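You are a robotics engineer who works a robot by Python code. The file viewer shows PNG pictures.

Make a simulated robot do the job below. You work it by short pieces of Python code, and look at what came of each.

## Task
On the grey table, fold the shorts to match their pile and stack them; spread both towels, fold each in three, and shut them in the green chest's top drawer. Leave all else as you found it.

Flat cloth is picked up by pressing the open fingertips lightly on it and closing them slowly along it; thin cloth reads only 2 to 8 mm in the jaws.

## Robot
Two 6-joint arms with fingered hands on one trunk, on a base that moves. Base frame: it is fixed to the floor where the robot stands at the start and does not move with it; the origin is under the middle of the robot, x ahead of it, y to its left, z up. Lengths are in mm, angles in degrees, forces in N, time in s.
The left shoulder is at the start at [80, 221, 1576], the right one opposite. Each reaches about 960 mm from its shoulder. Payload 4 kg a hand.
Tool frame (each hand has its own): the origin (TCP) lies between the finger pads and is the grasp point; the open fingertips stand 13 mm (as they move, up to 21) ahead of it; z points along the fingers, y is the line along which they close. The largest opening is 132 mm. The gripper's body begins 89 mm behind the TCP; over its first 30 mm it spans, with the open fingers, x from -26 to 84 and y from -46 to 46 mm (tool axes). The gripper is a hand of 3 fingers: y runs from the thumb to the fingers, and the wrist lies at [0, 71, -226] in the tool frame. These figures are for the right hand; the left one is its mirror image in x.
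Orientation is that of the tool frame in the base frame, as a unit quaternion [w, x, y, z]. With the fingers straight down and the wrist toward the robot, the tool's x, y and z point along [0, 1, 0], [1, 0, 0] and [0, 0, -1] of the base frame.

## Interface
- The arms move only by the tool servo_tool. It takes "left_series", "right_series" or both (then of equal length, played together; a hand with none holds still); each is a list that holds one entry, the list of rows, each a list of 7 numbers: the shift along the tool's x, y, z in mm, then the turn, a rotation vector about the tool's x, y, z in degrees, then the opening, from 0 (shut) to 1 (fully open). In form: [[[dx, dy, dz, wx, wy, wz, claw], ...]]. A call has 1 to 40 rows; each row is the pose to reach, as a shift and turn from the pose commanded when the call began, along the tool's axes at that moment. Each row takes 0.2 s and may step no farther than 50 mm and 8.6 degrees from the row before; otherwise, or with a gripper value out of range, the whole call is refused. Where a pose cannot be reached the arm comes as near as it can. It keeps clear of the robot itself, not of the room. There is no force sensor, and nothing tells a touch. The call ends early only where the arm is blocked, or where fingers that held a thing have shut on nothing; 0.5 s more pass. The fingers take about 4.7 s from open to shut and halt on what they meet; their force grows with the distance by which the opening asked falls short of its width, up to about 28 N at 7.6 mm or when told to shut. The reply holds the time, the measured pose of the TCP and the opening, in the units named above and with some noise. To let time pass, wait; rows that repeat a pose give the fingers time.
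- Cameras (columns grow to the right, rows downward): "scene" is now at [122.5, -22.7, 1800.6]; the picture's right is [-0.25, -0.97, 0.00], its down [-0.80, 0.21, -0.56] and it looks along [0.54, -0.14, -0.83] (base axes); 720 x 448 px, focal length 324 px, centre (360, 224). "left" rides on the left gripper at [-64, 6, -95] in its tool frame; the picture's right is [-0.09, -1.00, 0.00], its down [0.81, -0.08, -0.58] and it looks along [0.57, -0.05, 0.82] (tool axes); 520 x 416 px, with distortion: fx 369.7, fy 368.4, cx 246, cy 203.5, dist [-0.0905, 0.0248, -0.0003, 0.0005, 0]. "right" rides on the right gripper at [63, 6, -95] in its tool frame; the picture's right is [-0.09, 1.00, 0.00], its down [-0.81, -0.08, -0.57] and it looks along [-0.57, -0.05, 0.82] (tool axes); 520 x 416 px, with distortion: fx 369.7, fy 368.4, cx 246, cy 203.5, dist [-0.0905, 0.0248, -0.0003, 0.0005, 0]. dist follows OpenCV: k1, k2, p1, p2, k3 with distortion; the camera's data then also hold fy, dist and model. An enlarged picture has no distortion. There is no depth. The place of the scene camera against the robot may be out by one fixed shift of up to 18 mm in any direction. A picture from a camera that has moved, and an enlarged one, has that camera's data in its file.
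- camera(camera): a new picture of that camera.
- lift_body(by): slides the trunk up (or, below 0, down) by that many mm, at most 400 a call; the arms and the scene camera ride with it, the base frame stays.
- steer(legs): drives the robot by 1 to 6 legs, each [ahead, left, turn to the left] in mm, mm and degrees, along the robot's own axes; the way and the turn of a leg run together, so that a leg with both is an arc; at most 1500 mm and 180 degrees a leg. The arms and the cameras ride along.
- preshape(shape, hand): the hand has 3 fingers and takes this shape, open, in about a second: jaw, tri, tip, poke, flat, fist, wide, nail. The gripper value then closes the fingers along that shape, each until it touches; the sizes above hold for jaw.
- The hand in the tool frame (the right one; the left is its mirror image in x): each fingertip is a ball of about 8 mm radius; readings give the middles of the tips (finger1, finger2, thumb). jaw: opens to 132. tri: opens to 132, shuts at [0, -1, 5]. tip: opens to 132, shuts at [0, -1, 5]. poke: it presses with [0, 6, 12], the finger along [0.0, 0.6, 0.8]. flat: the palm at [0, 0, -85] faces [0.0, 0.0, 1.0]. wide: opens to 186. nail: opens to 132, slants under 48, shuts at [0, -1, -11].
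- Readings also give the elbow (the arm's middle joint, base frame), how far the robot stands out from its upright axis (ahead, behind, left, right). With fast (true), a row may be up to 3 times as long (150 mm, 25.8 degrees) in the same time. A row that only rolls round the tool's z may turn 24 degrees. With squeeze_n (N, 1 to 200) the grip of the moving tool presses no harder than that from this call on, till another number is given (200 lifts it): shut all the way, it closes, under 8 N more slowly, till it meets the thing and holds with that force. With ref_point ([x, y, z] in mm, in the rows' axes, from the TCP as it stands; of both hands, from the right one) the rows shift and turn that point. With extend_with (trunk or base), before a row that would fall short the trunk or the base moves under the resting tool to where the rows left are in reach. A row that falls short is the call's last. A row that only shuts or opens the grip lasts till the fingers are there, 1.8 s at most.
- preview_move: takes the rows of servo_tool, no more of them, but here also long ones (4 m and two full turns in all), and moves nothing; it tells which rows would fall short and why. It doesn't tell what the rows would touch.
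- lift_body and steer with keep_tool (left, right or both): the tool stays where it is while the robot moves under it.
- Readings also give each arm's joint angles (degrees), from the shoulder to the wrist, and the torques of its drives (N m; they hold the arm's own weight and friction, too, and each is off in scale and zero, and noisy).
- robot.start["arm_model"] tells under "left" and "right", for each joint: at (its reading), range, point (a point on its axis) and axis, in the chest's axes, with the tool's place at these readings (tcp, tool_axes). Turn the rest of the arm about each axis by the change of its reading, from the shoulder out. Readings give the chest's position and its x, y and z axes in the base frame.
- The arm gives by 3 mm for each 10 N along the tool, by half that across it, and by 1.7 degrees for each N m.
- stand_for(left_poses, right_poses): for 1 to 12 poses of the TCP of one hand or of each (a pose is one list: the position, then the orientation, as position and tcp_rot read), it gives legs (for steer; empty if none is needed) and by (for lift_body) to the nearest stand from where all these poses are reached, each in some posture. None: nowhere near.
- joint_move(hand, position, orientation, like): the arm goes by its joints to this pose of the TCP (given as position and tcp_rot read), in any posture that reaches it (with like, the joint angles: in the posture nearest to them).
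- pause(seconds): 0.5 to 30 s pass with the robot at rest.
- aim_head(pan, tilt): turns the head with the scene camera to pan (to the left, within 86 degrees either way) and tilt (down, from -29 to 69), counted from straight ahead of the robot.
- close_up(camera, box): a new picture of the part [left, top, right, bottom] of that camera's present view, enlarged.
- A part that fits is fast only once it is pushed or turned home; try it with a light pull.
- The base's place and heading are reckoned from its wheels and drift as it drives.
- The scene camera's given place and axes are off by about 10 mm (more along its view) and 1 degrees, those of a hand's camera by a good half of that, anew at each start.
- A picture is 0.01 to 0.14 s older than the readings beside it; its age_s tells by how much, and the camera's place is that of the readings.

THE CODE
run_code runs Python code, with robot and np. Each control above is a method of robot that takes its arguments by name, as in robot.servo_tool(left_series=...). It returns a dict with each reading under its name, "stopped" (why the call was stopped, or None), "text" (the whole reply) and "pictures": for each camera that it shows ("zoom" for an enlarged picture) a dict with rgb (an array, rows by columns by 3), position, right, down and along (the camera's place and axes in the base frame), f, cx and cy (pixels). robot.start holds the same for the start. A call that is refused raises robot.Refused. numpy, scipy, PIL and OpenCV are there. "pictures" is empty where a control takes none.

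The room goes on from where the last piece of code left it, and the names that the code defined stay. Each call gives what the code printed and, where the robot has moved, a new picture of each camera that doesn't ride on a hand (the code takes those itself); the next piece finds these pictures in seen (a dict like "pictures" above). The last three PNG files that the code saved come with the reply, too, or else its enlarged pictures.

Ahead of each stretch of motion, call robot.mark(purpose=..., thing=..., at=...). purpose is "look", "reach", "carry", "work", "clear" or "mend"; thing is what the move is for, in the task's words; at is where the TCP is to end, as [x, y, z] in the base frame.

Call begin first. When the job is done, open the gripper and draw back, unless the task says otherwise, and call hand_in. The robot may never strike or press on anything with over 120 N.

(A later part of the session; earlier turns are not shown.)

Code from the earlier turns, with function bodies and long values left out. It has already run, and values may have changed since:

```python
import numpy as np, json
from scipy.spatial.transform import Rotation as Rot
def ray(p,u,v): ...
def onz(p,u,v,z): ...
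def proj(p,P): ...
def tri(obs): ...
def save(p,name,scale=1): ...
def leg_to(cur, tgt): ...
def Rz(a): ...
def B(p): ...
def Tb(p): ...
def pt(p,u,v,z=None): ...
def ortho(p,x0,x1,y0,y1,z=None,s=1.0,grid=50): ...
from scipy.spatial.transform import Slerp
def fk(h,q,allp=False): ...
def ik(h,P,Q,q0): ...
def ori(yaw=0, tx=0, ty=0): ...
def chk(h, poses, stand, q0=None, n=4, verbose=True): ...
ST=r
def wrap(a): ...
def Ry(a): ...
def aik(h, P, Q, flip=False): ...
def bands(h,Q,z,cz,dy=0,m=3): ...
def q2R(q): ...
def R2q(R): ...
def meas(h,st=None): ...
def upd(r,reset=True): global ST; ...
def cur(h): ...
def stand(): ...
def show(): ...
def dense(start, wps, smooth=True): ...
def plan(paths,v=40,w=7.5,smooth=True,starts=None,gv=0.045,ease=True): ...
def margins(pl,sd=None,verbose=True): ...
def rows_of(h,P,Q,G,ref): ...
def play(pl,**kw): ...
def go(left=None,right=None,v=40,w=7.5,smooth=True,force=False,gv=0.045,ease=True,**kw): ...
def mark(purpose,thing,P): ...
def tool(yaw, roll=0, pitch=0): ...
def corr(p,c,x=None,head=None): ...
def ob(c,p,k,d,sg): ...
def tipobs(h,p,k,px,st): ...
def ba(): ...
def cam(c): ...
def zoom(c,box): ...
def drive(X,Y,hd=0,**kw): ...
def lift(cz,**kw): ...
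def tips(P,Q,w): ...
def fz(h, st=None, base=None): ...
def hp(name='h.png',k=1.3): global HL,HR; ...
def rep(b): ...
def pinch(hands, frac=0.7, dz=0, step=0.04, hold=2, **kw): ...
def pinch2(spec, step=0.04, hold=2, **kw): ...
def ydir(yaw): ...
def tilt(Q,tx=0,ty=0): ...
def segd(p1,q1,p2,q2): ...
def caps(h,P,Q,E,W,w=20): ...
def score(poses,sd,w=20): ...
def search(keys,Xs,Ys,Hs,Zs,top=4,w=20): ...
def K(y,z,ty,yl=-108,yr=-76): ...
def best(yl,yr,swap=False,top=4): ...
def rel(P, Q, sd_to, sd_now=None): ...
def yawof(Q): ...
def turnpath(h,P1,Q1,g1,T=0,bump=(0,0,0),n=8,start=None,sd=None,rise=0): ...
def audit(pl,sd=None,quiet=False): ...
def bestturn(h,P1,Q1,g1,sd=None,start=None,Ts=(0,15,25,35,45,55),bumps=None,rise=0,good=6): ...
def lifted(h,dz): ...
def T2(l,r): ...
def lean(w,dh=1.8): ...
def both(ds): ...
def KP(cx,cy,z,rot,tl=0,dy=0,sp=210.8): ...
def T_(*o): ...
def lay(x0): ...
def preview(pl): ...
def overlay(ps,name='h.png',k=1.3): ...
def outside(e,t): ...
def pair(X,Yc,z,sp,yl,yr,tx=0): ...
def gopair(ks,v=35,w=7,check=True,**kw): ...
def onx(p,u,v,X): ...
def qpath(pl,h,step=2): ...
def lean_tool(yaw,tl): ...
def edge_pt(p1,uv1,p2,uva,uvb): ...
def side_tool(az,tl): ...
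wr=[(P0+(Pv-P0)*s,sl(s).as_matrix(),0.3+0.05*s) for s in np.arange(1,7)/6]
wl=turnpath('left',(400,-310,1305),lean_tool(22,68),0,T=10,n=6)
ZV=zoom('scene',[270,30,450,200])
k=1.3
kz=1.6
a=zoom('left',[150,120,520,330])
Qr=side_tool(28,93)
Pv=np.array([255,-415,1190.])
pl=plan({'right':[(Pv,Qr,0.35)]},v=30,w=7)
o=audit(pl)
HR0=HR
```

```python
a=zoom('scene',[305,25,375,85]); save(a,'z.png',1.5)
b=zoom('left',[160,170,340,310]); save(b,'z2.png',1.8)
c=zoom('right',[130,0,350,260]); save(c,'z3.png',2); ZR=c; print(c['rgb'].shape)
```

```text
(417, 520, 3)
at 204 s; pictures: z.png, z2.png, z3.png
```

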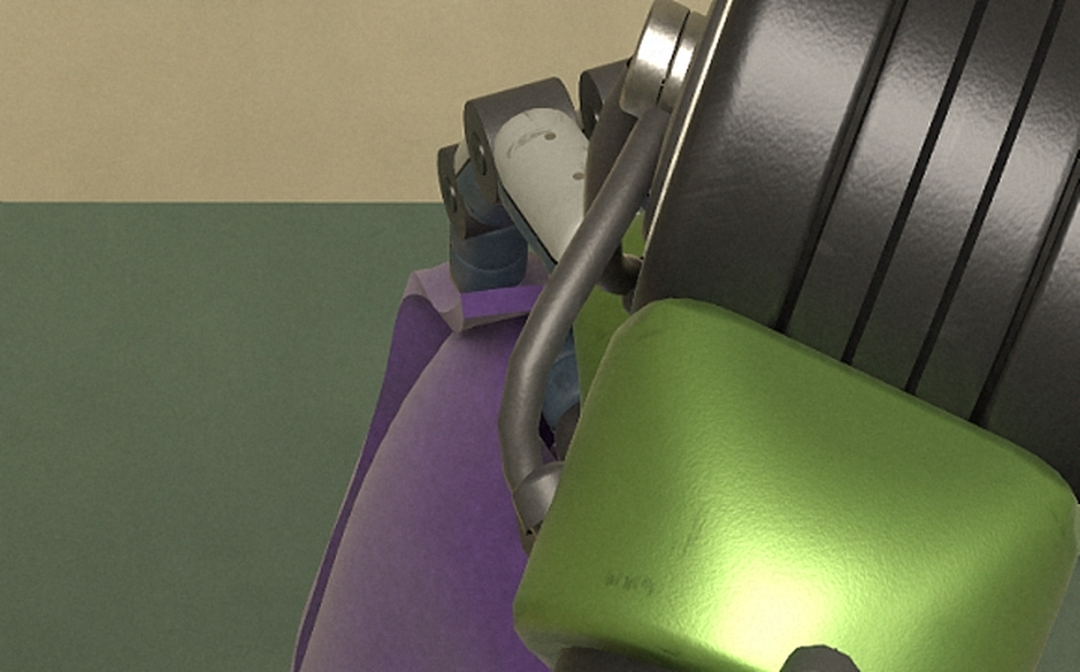

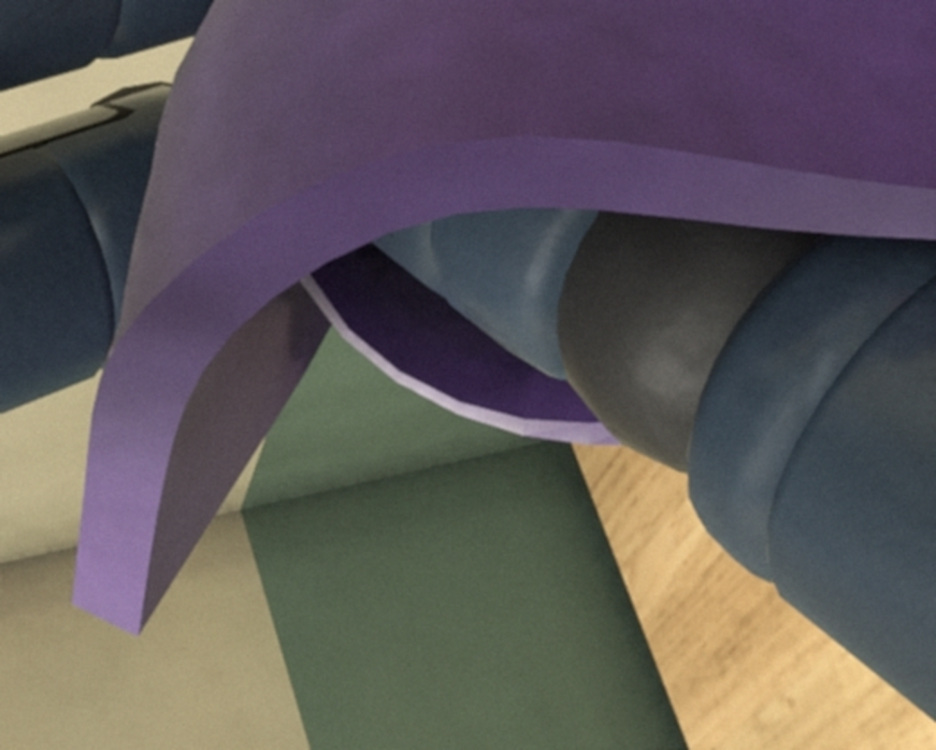

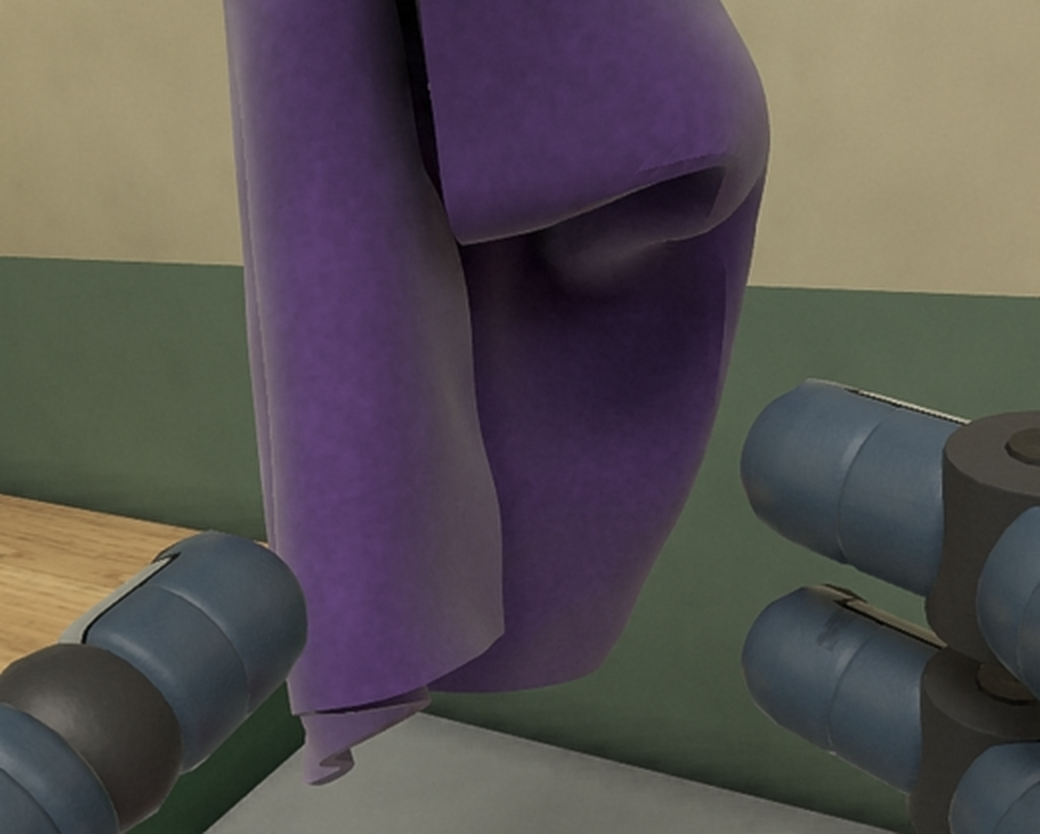

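```python
kz=1.6
E1,e=T_((HR,468/2,392/2),(HR0,(1019-676)/1.3,172/1.3)); print('E',E1,e, T_((HR,468/2,392/2),(ZV,571/kz,435/kz)))
print('fold kink',pt(HR,445/2,145/2,1200))
wl=turnpath('left',(395,-315,1305),lean_tool(-68,68),0,T=8,n=6)
pl=plan({'left':wl},v=35,w=6); o=audit(pl); assert o[:,0].min()>0 and o[:,1].min()>10
mark('mend','purple towel',(395,-315,1305))
play(pl); hp(); save(HR,'z.png',2)
ZV=zoom('scene',[280,40,440,190]); save(ZV,'zv.png',1.6)
```

```text
E [ 339.3 -346.6 1117. ] [8.4, 8.4] (array([ 331.6, -351. , 1122.9]), [8.4, 8.4])
fold kink [ 355.7 -345.7 1200. ]
18 rows: joint 1.8@8 arms 118@0 body 34@0 lowest housing 1300
at 209 s; pictures: scene, h.png, z.png, zv.png
```

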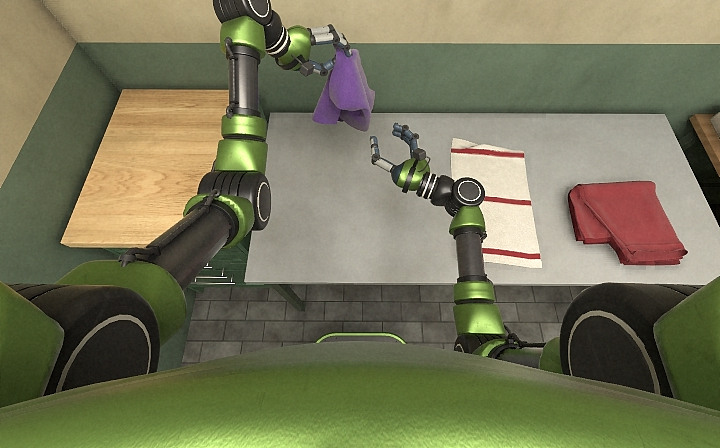

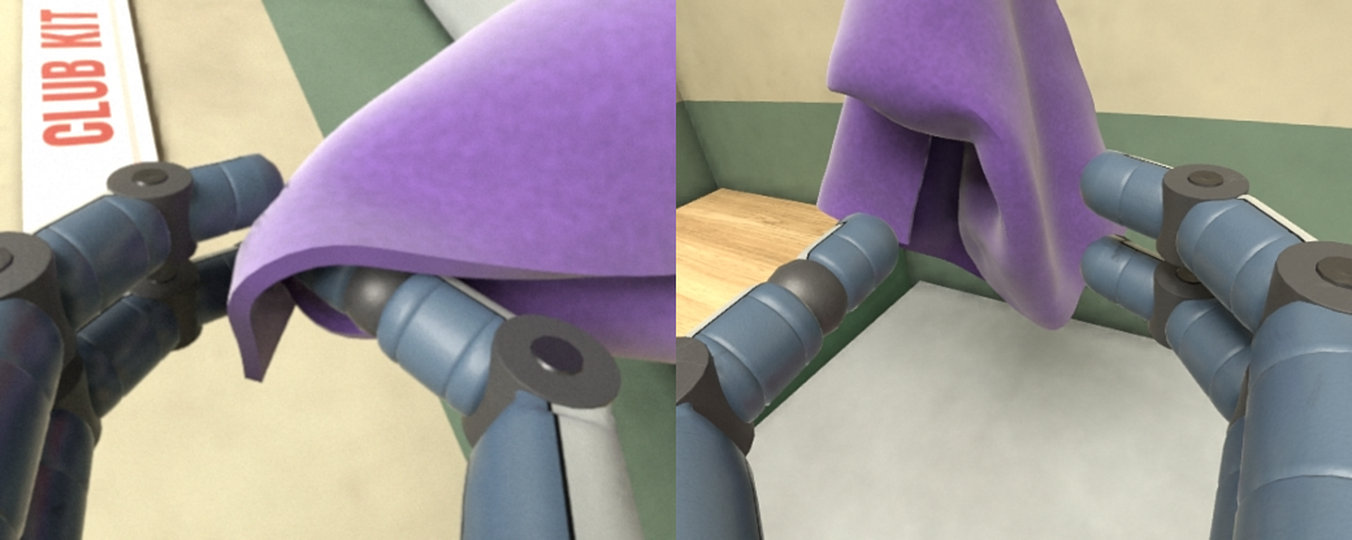

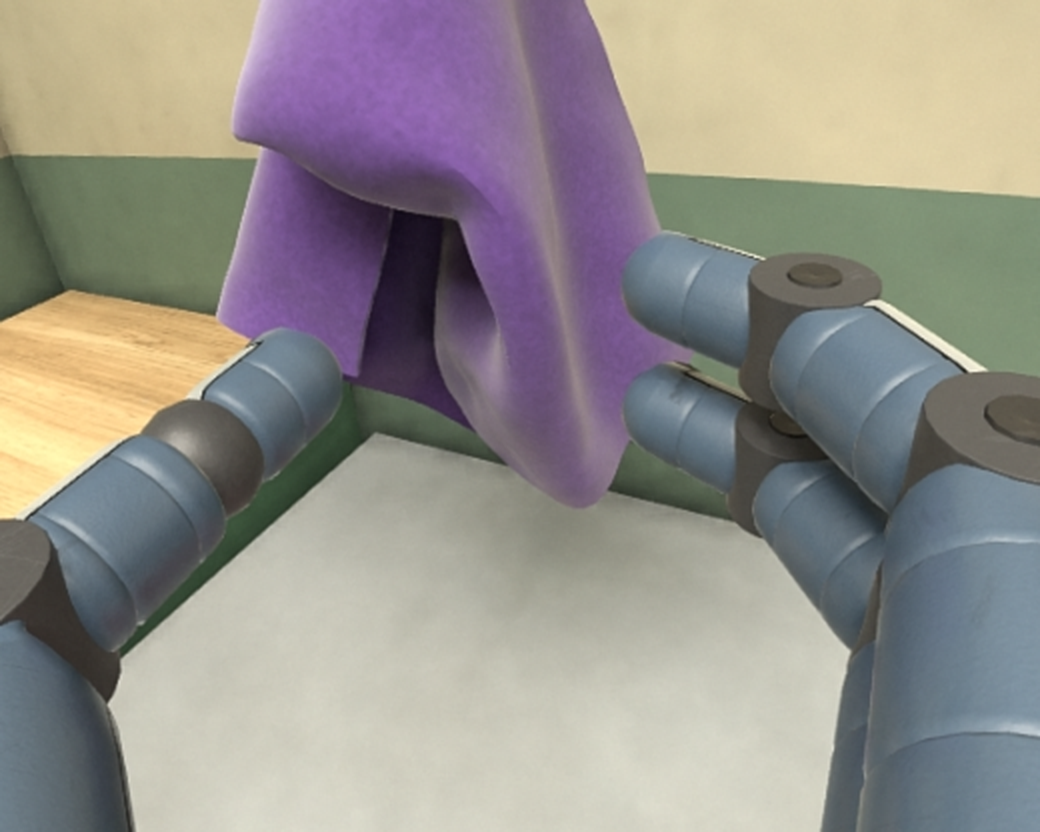

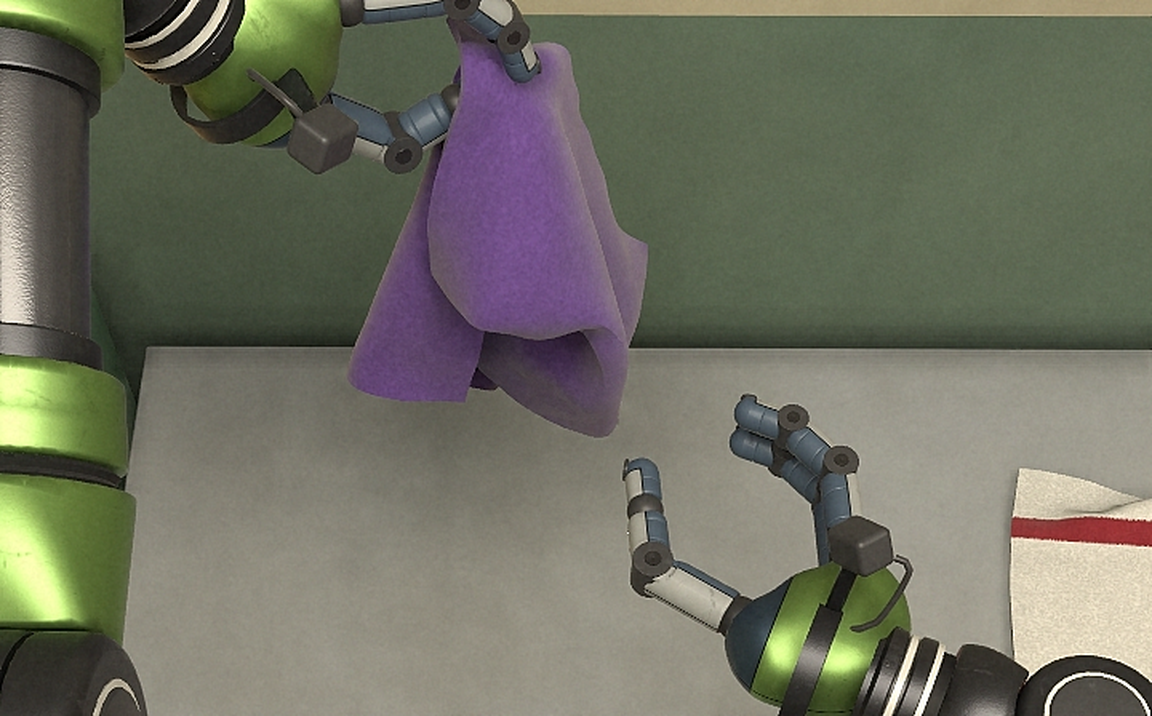

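```python
kz=1.6
print('E',T_((ZV,464/kz,401/kz),(HR,359/2,376/2)))
print('E edge up',edge_pt(ZV,(478/kz,345/kz),HR,(362/2,370/2),(393/2,212/2)))
print('E bottom edge',edge_pt(ZV,(420/kz,402/kz),HR,(359/2,376/2),(220/2,320/2)),edge_pt(ZV,(380/kz,398/kz),HR,(359/2,376/2),(220/2,320/2)))
print('F',T_((ZV,648/kz,245/kz),(HR,697/2,355/2)))
print('low flute',T_((ZV,603/kz,437/kz),(HR,585/2,507/2)),'kink',T_((ZV,433/kz,273/kz),(HR,233/2,135/2)), T_((ZV,482/kz,331/kz),(HR,233/2,135/2)))
c=zoom('right',[260,90,400,230]); save(c,'z3.png',1.6)
a=zoom('scene',[325,80,395,140]); save(a,'z.png',1.5)
```

```text
E (array([ 367. , -284.1, 1105.6]), [1.7, 1.7])
E edge up [ 376. -295. 1144.]
E bottom edge [ 364.2 -259.4 1110.8] [ 360.6 -237.1 1118.5]
F (array([ 530. , -389.8, 1055.3]), [12.5, 12.5])
low flute (array([ 397.2, -367.3, 1038. ]), [0.8, 0.8]) kink (array([ 352.9, -272.2, 1209.7]), [8.8, 8.8]) (array([ 319.2, -301.5, 1212.6]), [1.9, 1.9])
at 209 s; pictures: z3.png, z.png
```

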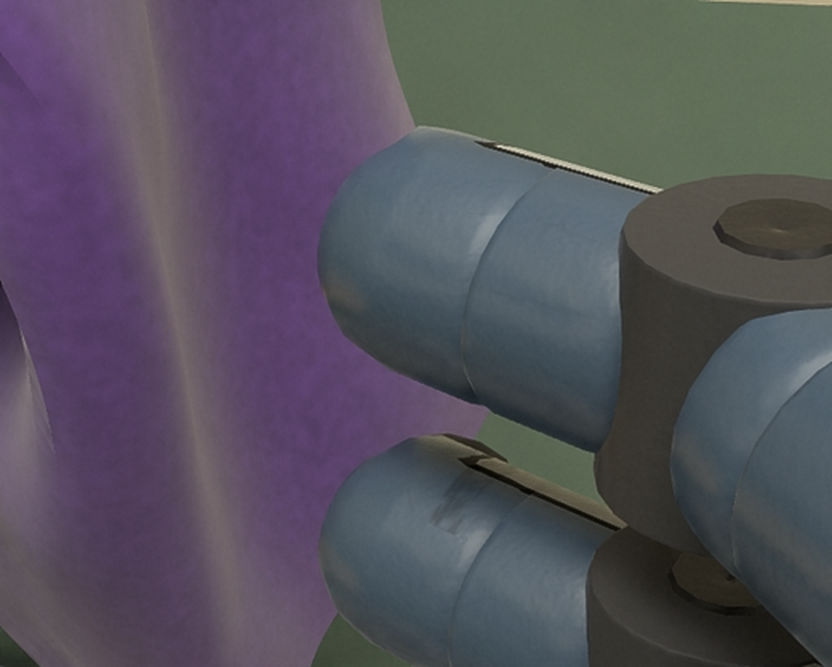

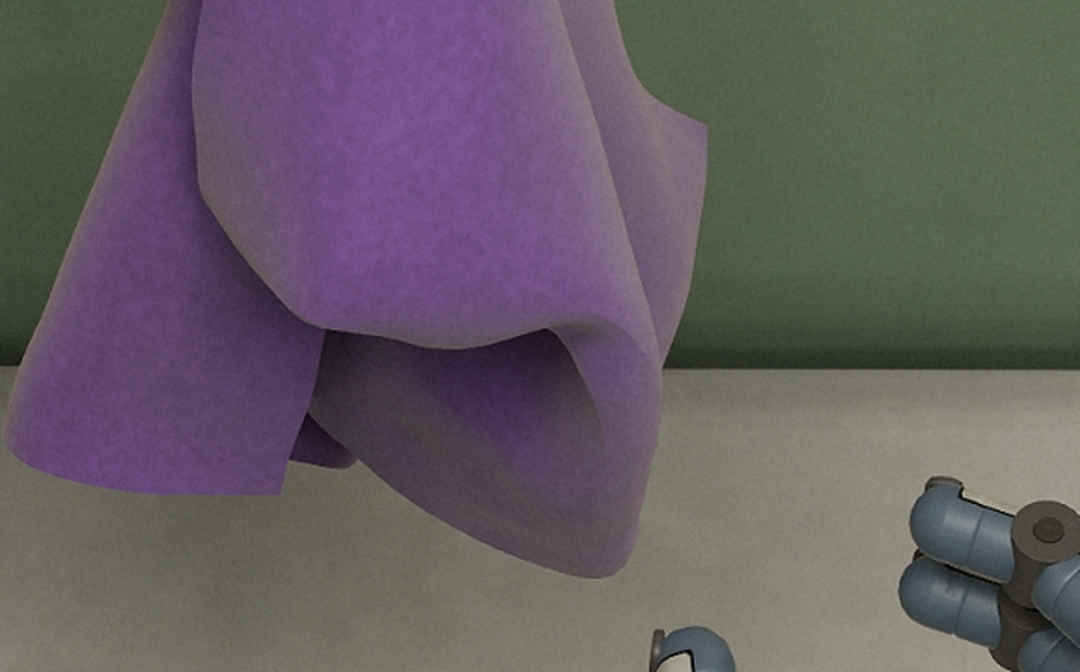

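```python
E=np.array([367,-284,1106.]); PL0=meas('left')[0]
def rotE(dyaw,dP): return Rz(dyaw)@(E+[-1,18,20]-PL0)+PL0+dP
for dyaw in (0,-15,-25):
  for dP in ((0,0,0),(-50,-40,0),(-70,-60,15)):
    for tl in (70,85):
      G=rotE(dyaw,np.array(dP,float)); Q=side_tool(58+dyaw,tl)
      s=score({'left':(PL0+dP,lean_tool(-68+dyaw,68)),'right':(G,Q)},stand(),35); print(dyaw,dP,tl,G,np.round(s[:3]),s[3].get('left'),s[3].get('right'))
```

```text
0 (0, 0, 0) 70 [ 366. -266. 1126.] [ 10.  53. 174.] [  -1.3   40.2   78.3   26.2 -104.9  -56.2] [ -8.7  37.8  40.   74.8 -88.5   0.9]
0 (0, 0, 0) 85 [ 366. -266. 1126.] [ -5. -99. -99.] [  -1.3   40.2   78.3   26.2 -104.9  -56.2] None
0 (-50, -40, 0) 70 [ 316. -306. 1126.] [  7.  53. 131.] [  -5.7   33.4   90.7   25.7 -108.3  -50.2] [ -5.3  24.9  61.5  74.5 -94.1   8.4]
0 (-50, -40, 0) 85 [ 316. -306. 1126.] [  7.  81. 141.] [  -5.7   33.4   90.7   25.7 -108.3  -50.2] [ -4.1  26.7  48.8  85.1 -93.6 -11.6]
0 (-70, -60, 15) 70 [ 296. -326. 1141.] [  4.  53. 117.] [  -8.1   32.3   95.7   25.5 -110.8  -46.6] [ -3.2  20.6  70.7  74.9 -97.4  12.5]
0 (-70, -60, 15) 85 [ 296. -326. 1141.] [  4.  81. 122.] [  -8.1   32.3   95.7   25.5 -110.8  -46.6] [ -2.   21.2  60.1  85.2 -96.2  -6. ]
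-15 (0, 0, 0) 70 [ 379.2 -260.  1126. ] [  9.  53. 129.] [  -0.1   47.9   63.8   28.7 -105.6  -73. ] [-12.1  28.7  55.5  75.9 -72.5  11.8]
-15 (0, 0, 0) 85 [ 379.2 -260.  1126. ] [  9.  81. 138.] [  -0.1   47.9   63.8   28.7 -105.6  -73. ] [-11.4  30.5  42.5  91.5 -72.1 -13.5]
-15 (-50, -40, 0) 70 [ 329.2 -300.  1126. ] [ 5. 53. 95.] [  -4.    39.9   79.    29.2 -110.1  -66.1] [ -8.8  17.9  72.1  74.4 -77.2  16.8]
-15 (-50, -40, 0) 85 [ 329.2 -300.  1126. ] [ 5. 81. 97.] [  -4.    39.9   79.    29.2 -110.1  -66.1] [ -7.9  18.1  62.1  88.6 -75.5  -5.9]
-15 (-70, -60, 15) 70 [ 309.2 -320.  1141. ] [ 2. 53. 84.] [  -6.2   38.2   84.7   29.5 -112.8  -62.2] [ -6.7  14.   80.2  73.8 -80.3  20.2]
-15 (-70, -60, 15) 85 [ 309.2 -320.  1141. ] [ 2. 81. 83.] [  -6.2   38.2   84.7   29.5 -112.8  -62.2] [ -5.8  13.4  71.3  87.2 -77.8  -1.4]
-25 (0, 0, 0) 70 [ 388.7 -258.  1126. ] [ 10.  53. 108.] [   0.1   54.6   50.8   28.8 -104.8  -84.8] [-15.1  25.1  61.2  74.6 -60.5  17.7]
-25 (0, 0, 0) 85 [ 388.7 -258.  1126. ] [ 10.  81. 112.] [   0.1   54.6   50.8   28.8 -104.8  -84.8] [-14.7  25.9  50.1  93.9 -59.2 -10.8]
-25 (-50, -40, 0) 70 [ 338.7 -298.  1126. ] [ 4. 53. 77.] [  -3.7   45.    69.4   30.  -110.8  -77. ] [-12.   14.7  76.6  72.5 -64.9  22.1]
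-25 (-50, -40, 0) 85 [ 338.7 -298.  1126. ] [ 4. 81. 77.] [  -3.7   45.    69.4   30.  -110.8  -77. ] [-11.4  14.4  67.4  90.  -62.2  -4.1]
-25 (-70, -60, 15) 70 [ 318.7 -318.  1141. ] [ 1. 53. 67.] [  -5.7   42.9   75.9   30.6 -113.8  -72.9] [-10.   10.8  84.4  71.3 -68.   25.4]
-25 (-70, -60, 15) 85 [ 318.7 -318.  1141. ] [ 1. 81. 65.] [  -5.7   42.9   75.9   30.6 -113.8  -72.9] [ -9.3   9.8  76.1  87.7 -64.4   0.5]
at 209 s; pictures: none, as the robot has not moved
```

```python
def flip_tool(az,tl): return Rz(az)@tilt(tool(90),tl)
G=E+[-1,18,19]; Qg=flip_tool(58,82); Ppre=G-Qg[:,2]*75
print(score({'left':cur('left'),'right':(G,Qg)},stand(),35))
P0,Q0=cur('right'); wr=[]
for s in np.arange(1,9)/8:
    Q=Rz(28+30*s)@tilt(tool(-90+180*s),93-11*s); P=P0+(Ppre-P0)*s+np.array([-15,-25,0])*np.sin(np.pi*s); wr.append((P,Q,0.35-0.07*s))
pl=plan({'right':wr},v=30,w=8); o=audit(pl); print(o.round(0).T)
```

```text
(9.090513753024652, np.float64(113.32448073541951), np.float64(69.37901590476082), {'left': array([  -1.5,   40.2,   78.4,   26.2, -104.9,  -56. ]), 'right': array([ -18.7,   16.5,   66.2, -154.9,   -1.2,   59.8])})
25 rows: joint 10.1@0 arms 128@17 body 34@0 lowest housing 1063
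[[ 10.  10.  10.  10.  10.  10.  10.  10.  10.  10.  10.  10.  10.  10.  10.  10.  10.  10.  10.  10.  10.  10.  10.  10.  10.]
 [165. 164. 162. 159. 156. 153. 150. 147. 144. 141. 138. 136. 134. 132. 130. 129. 128. 128. 129. 129. 129. 130. 130. 131. 130.]
 [ 34.  36.  37.  39.  40.  41.  42.  42.  42.  42.  42.  42.  41.  41.  41.  40.  40.  41.  41.  42.  43.  45.  48.  51.  52.]]
at 209 s; pictures: none, as the robot has not moved
```

```python
for az,tl,yw in [(58,70,90),(50,72,90),(58,75,75),(55,70,80),(62,65,85)]:
    Q=Rz(az)@tilt(tool(yw),tl); print(az,tl,yw,[score({'right':(G-Q[:,2]*b,Q)},stand())[3]['right'].round(0) for b in (75,35,0)])
```

```text
58 70 90 [array([ -14.,    8.,   90.,    7.,  -23., -111.]), array([ -17.,   12.,   82.,   -1.,  -19., -102.]), array([-20.,  17.,  74., -10., -16., -93.])]
50 72 90 [array([-18.,   5.,  92., -25., -22., -77.]), array([-21.,  10.,  83., -35., -21., -66.]), array([-23.,  15.,  75., -45., -19., -55.])]
58 75 75 [array([-13.,   8.,  89.,   7., -28., -96.]), array([-17.,  12.,  81.,   0., -24., -89.]), array([-19.,  17.,  73.,  -6., -21., -82.])]
55 70 80 [array([-16.,   8.,  92.,  -6., -31., -90.]), array([-19.,  12.,  84., -12., -28., -83.]), array([-21.,  17.,  76., -19., -25., -76.])]
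62 65 85 [array([ -13.,   11.,   90.,   10.,  -34., -114.]), array([ -16.,   15.,   83.,    5.,  -30., -109.]), array([ -19.,   19.,   75.,    0.,  -25., -103.])]
at 209 s; pictures: none, as the robot has not moved
```

```python
Qg=Rz(57)@tilt(tool(80),74); Ppre=G-Qg[:,2]*75; wr=[]
for s in np.arange(1,9)/8:
    Q=Rz(28+29*s)@tilt(tool(-90+170*s),93-19*s); P=P0+(Ppre-P0)*s+np.array([-15,-25,0])*np.sin(np.pi*s); wr.append((P,Q,0.35-0.06*s))
pl=plan({'right':wr},v=30,w=8); o=audit(pl); assert o[:,0].min()>0 and o[:,1].min()>10
mark('reach','purple towel',G)
play(pl); hp(); save(HR,'z.png',2)
ZV=zoom('scene',[290,60,420,180]); save(ZV,'zv.png',1.6)
```

```text
24 rows: joint 10.1@0 arms 117@21 body 34@0 lowest housing 1090
at 216 s; pictures: scene, h.png, z.png, zv.png
```

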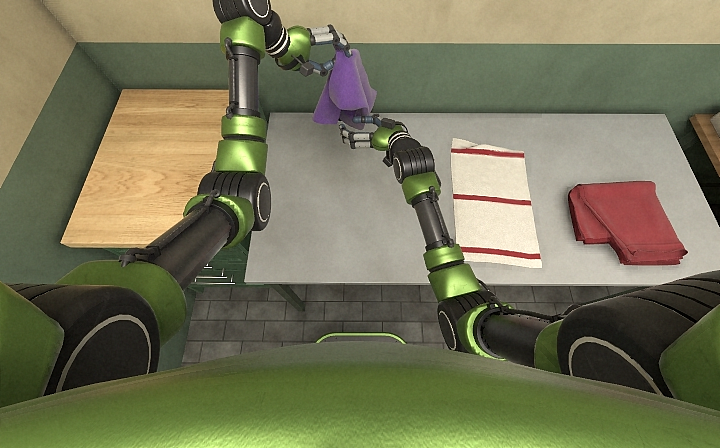

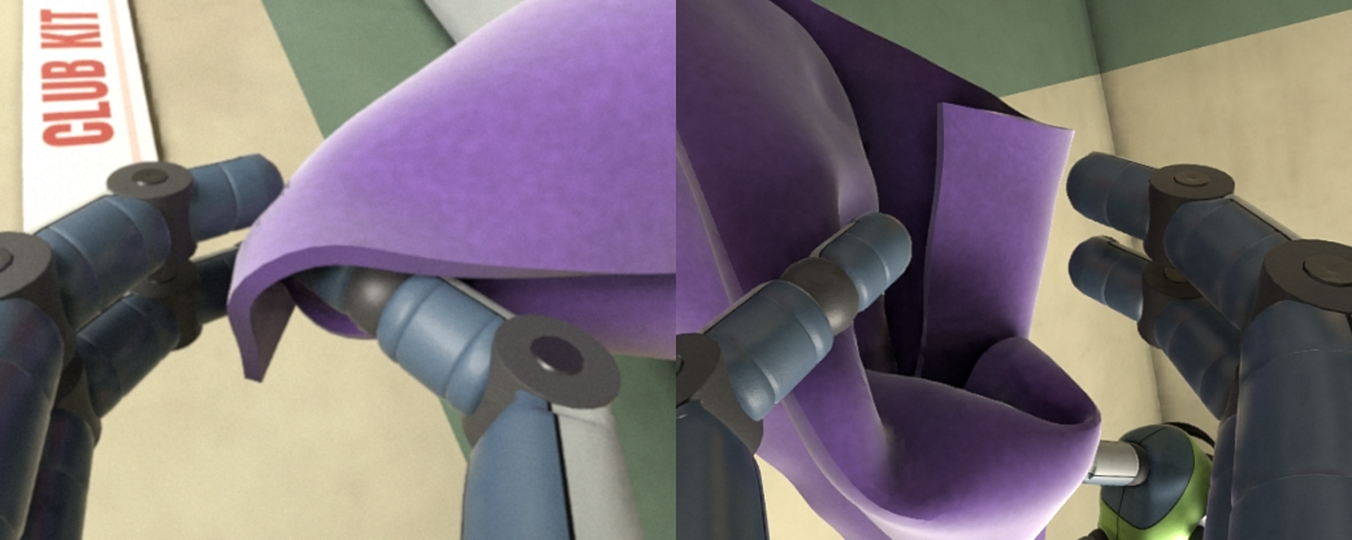

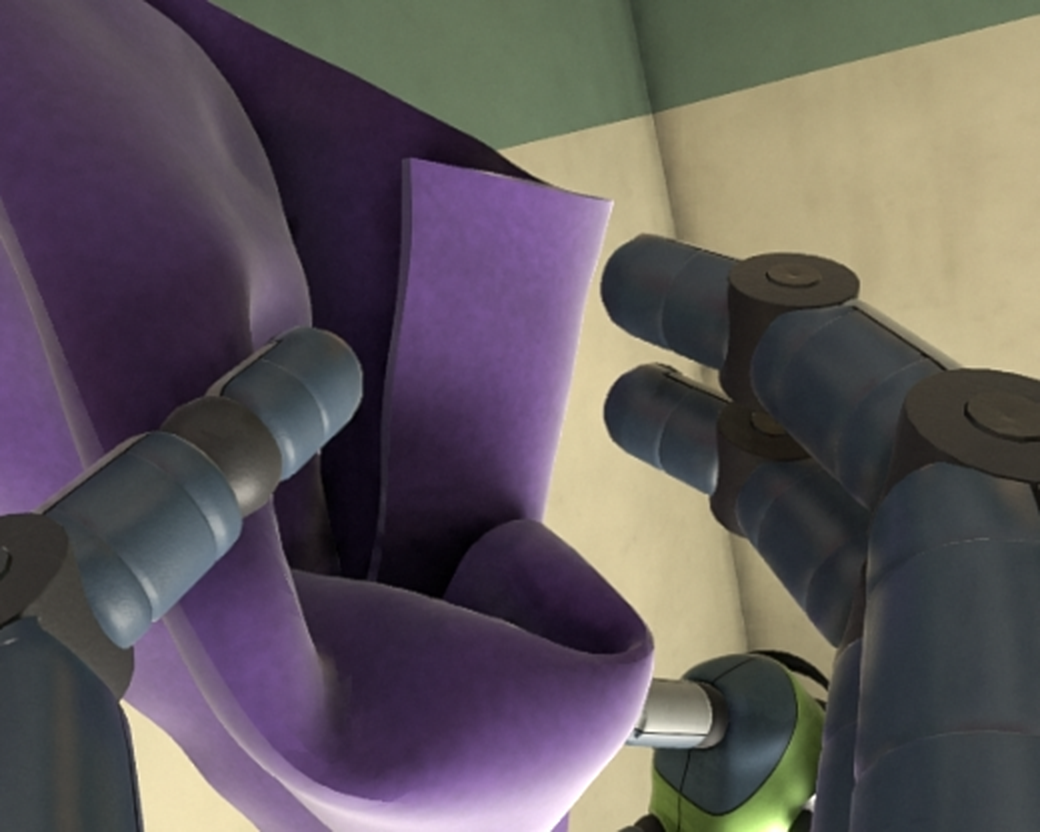

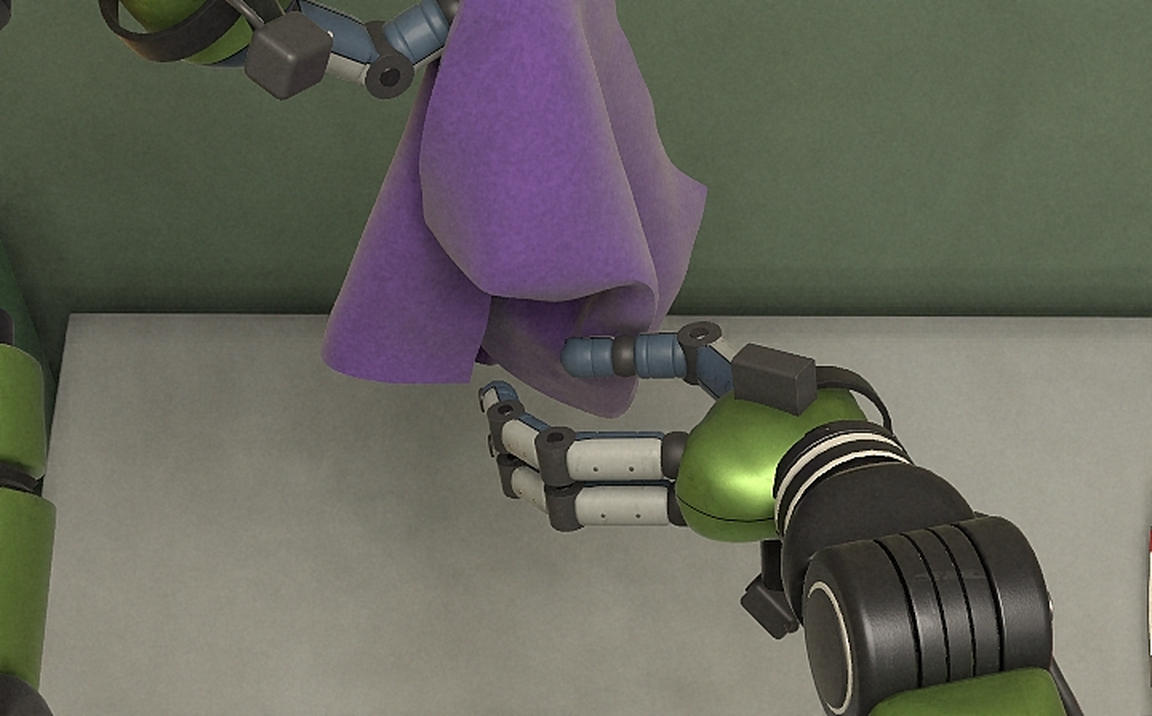

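```python
E,e=T_((ZV,471/kz,383/kz),(HR,407/2,159/2)); Eu=edge_pt(ZV,(481/kz,345/kz),HR,(407/2,159/2),(392/2,380/2)); Eb=edge_pt(ZV,(400/kz,383/kz),HR,(410/2,159/2),(610/2,201/2))
print(E,e,Eu,Eb)
u=(Eu-E)/np.linalg.norm(Eu-E); b=(Eb-E)/np.linalg.norm(Eb-E); G=E+u*21+b*17; print(G,tips(G,Qg,38), 'normal',np.cross(u,b))
mid=G-Qg[:,2]*30-b*8
overlay([(HR,np.vstack([tips(G,Qg,38),G]))],'z.png',2)
```

```text
[ 365.9 -286.7 1108.3] [0.4, 0.4] [ 370.4 -292.9 1129.1] [ 355.2 -255.5 1121.6]
[ 365.  -277.6 1134.3] [[ 342.7 -259.8 1126.1]
 [ 349.8 -256.6 1148.8]
 [ 389.4 -290.4 1128.6]] normal [-0.9 -0.4  0.1]
at 216 s; pictures: z.png
```

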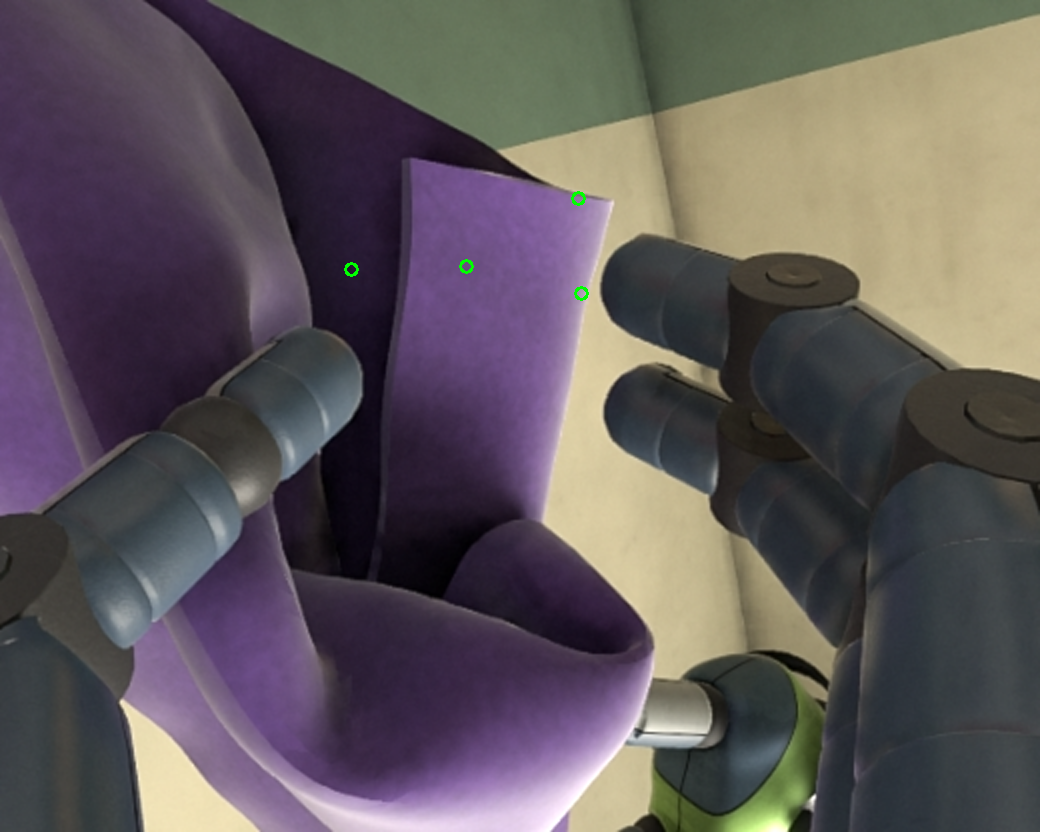

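```python
Qg=Rz(65)@tilt(tool(82),74); G=np.array([366,-271,1133.])
R=[((352,-305,1140),Rz(61)@tilt(tool(81),74)),(G,Qg)]
pl=plan({'right':R},v=[20,14]); o=audit(pl); assert o[:,0].min()>0
play(pl); hp(); ZV=zoom('scene',[300,80,400,160]); save(ZV,'zv.png',1.4)
```

```text
6 rows: joint 10.0@0 arms 91@5 body 54@0 lowest housing 1077
at 218 s; pictures: scene, h.png, zv.png
```

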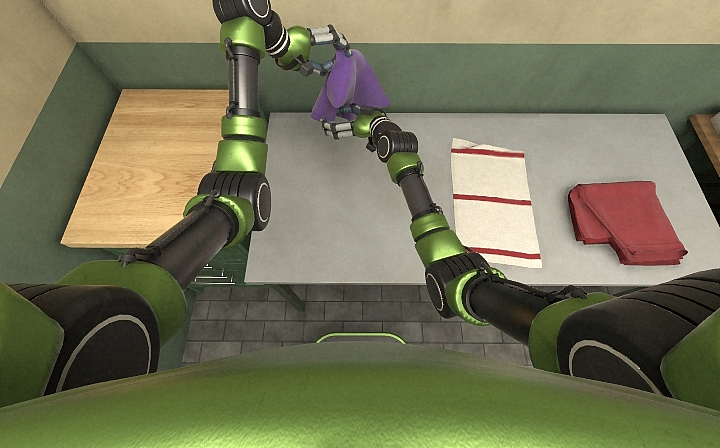

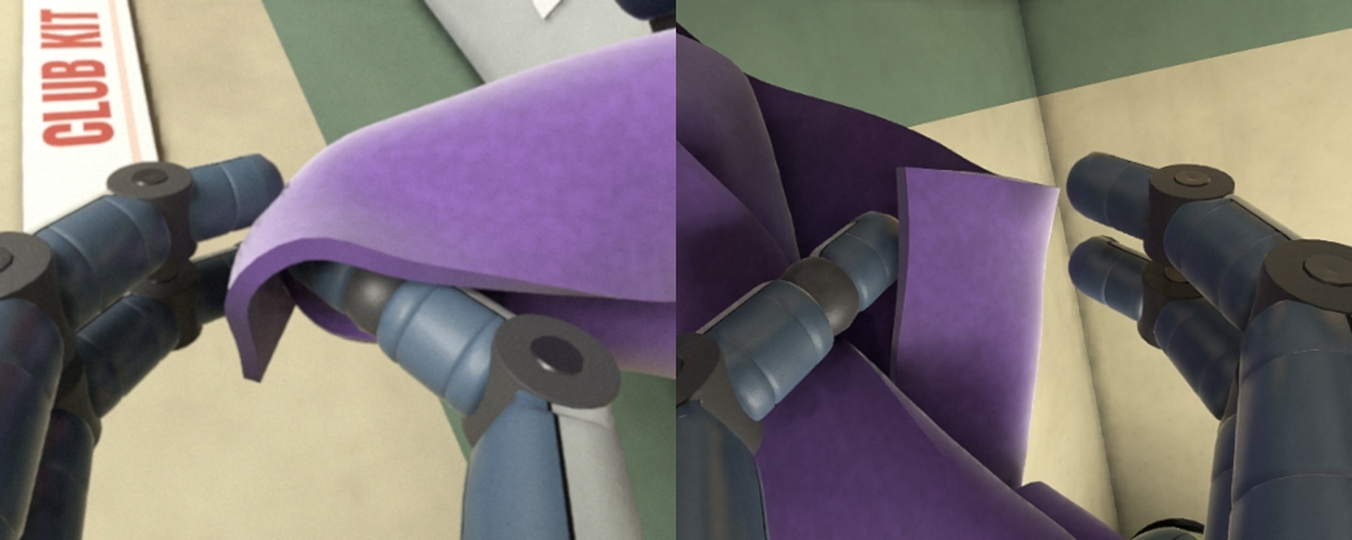

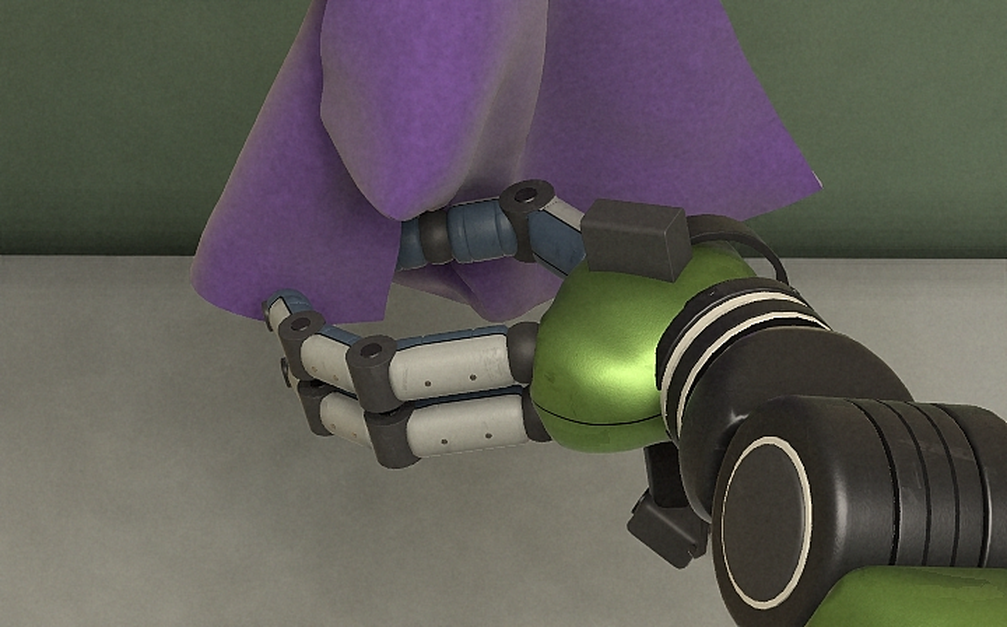

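```python
E2,e=T_((ZV,384/1.4,320/1.4),(HR,(902-676)/1.3,168/1.3)); print(E2,e)
G2=E2+u*24+b*20; print(G2,G)
G2=G+np.clip(G2-G,-12,12)
mark('work','purple towel',G2)
go(right=[(G2,None,0.2),(None,None,0.0),(None,None,0.0)],v=10,ease=False); print(ST['right_grip_width']); hp(); ZV=zoom('scene',[300,80,400,160]); save(ZV,'zv.png',1.4)
```

```text
[ 377.1 -279.  1109.4] [0.2, 0.2]
[ 376.  -268.1 1139.4] [ 366. -271. 1133.]
9.9
at 221 s; pictures: scene, h.png, zv.png
```

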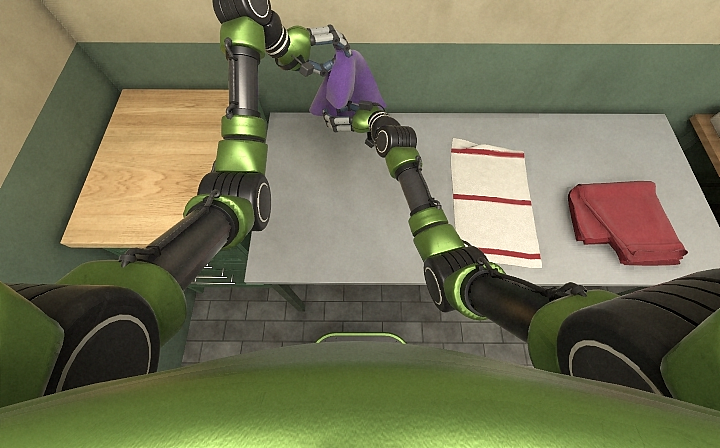

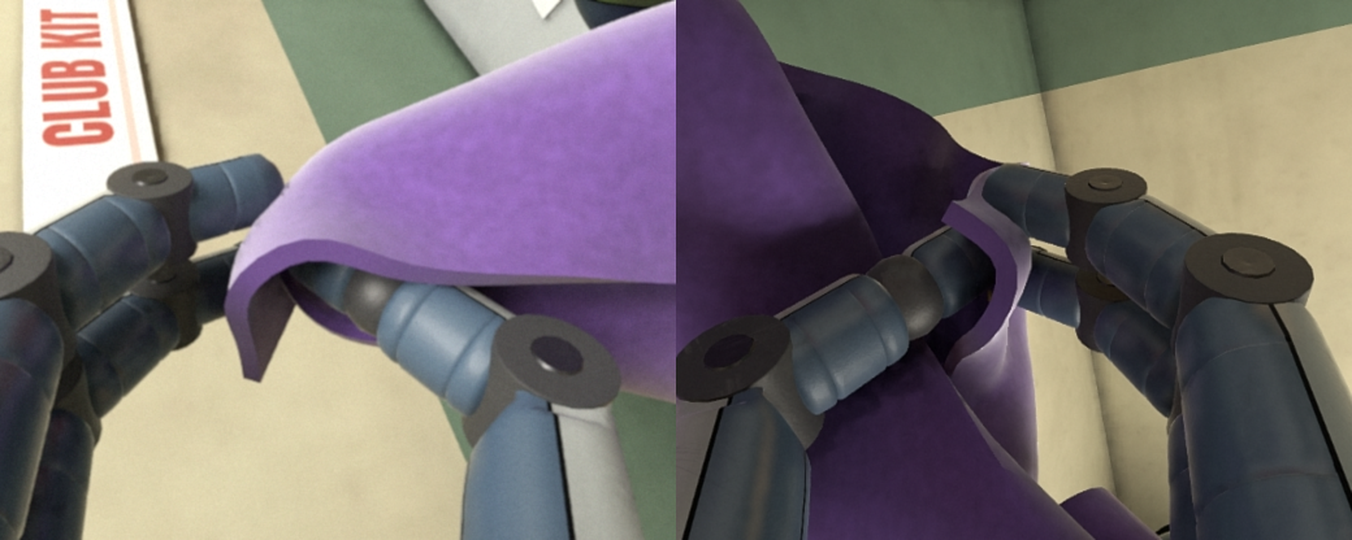

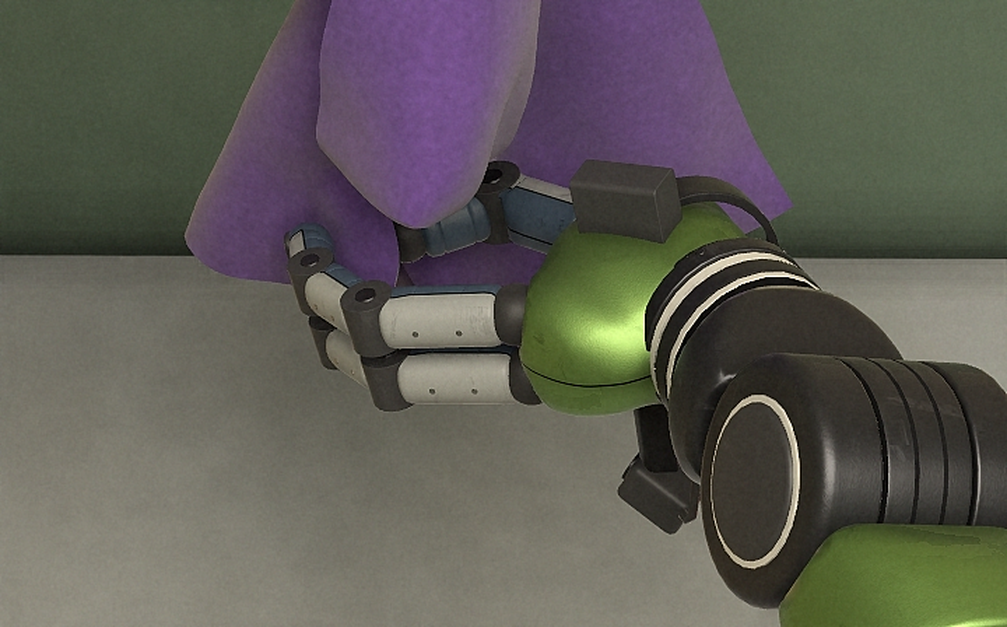

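```python
Q0=cur('right')[1]; Q1=tilt(tool(160),28); sl=Slerp([0,1],Rot.from_matrix([Q0,Q1])); Ql=cur('left')[1]
L=[((408,-295,1275),Ql,0),((415,-272,1238),Ql,0),((400,-288,1190),Ql,0),((398,-280,1180),Ql,0.25),((350,-160,1175),lean_tool(-62,75),0.3)]
R=[((305,-335,1175),sl(0.2).as_matrix()),((345,-412,1235),sl(0.6).as_matrix()),((370,-400,1300),Q1),((370,-405,1305),),((370,-405,1305),)]
pl=plan({'left':L,'right':R},v=[28,28,28,20,30],w=7); o=audit(pl); print(o.round(0).T, np.linalg.norm(pl['left'][0]-pl['right'][0],axis=1).round())
```

```text
24 rows: joint 10.3@0 arms 96@0 body 51@3 lowest housing 1087
[[ 10.  11.  12.  14.  15.  16.  17.  18.  19.  20.  22.  23.  24.  24.  24.  24.  25.  25.  25.  25.  24.  23.  22.  22.]
 [ 96. 105. 113. 116. 114. 112. 112. 115. 112. 104. 100. 104. 109. 108. 108. 109. 109. 110. 110. 120. 138. 165. 194. 205.]
 [ 80.  65.  56.  51.  53.  59.  70.  81.  89.  95. 102. 106. 106. 106. 107. 107. 108. 108. 108. 108. 108. 108. 108. 108.]] [169. 160. 155. 152. 147. 145. 149. 156. 156. 150. 149. 154. 160. 163. 167. 170. 174. 177. 180. 190. 210. 237. 267. 278.]
at 221 s; pictures: none, as the robot has not moved
```

```python
mark('mend','purple towel',(370,-405,1305))
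play(pl); show(); hp(); ZV=zoom('scene',[280,40,460,220]); save(ZV,'zv.png',1.6)
```

```text
left [ 349.5 -157.5 1174.2] z-ax [0.45, -0.85, -0.26] y-ax [0.12, -0.23, 0.97] w 38.8 dev [-0.5  2.5 -0.8] q [15.9, 24.9, 0.0, 78.6, 34.0, -93.8, -72.3] tq [-0.79, 12.75, 0.28, 7.09, 0.83, -0.02, -0.21]
right [ 369.5 -402.5 1305.5] z-ax [0.47, -0.01, -0.88] y-ax [-0.83, 0.34, -0.44] w 6.8 dev [-0.5  2.5  0.5] q [-22.4, 29.9, 0.0, 101.2, -34.5, -72.1, -142.6] tq [-0.02, 12.96, -0.53, 5.13, -0.19, 0.64, 0.09]
stand [-339.6 -343.5   -0.6 1584.7] t 226.8 stopped None
at 228 s; pictures: scene, h.png, zv.png
```

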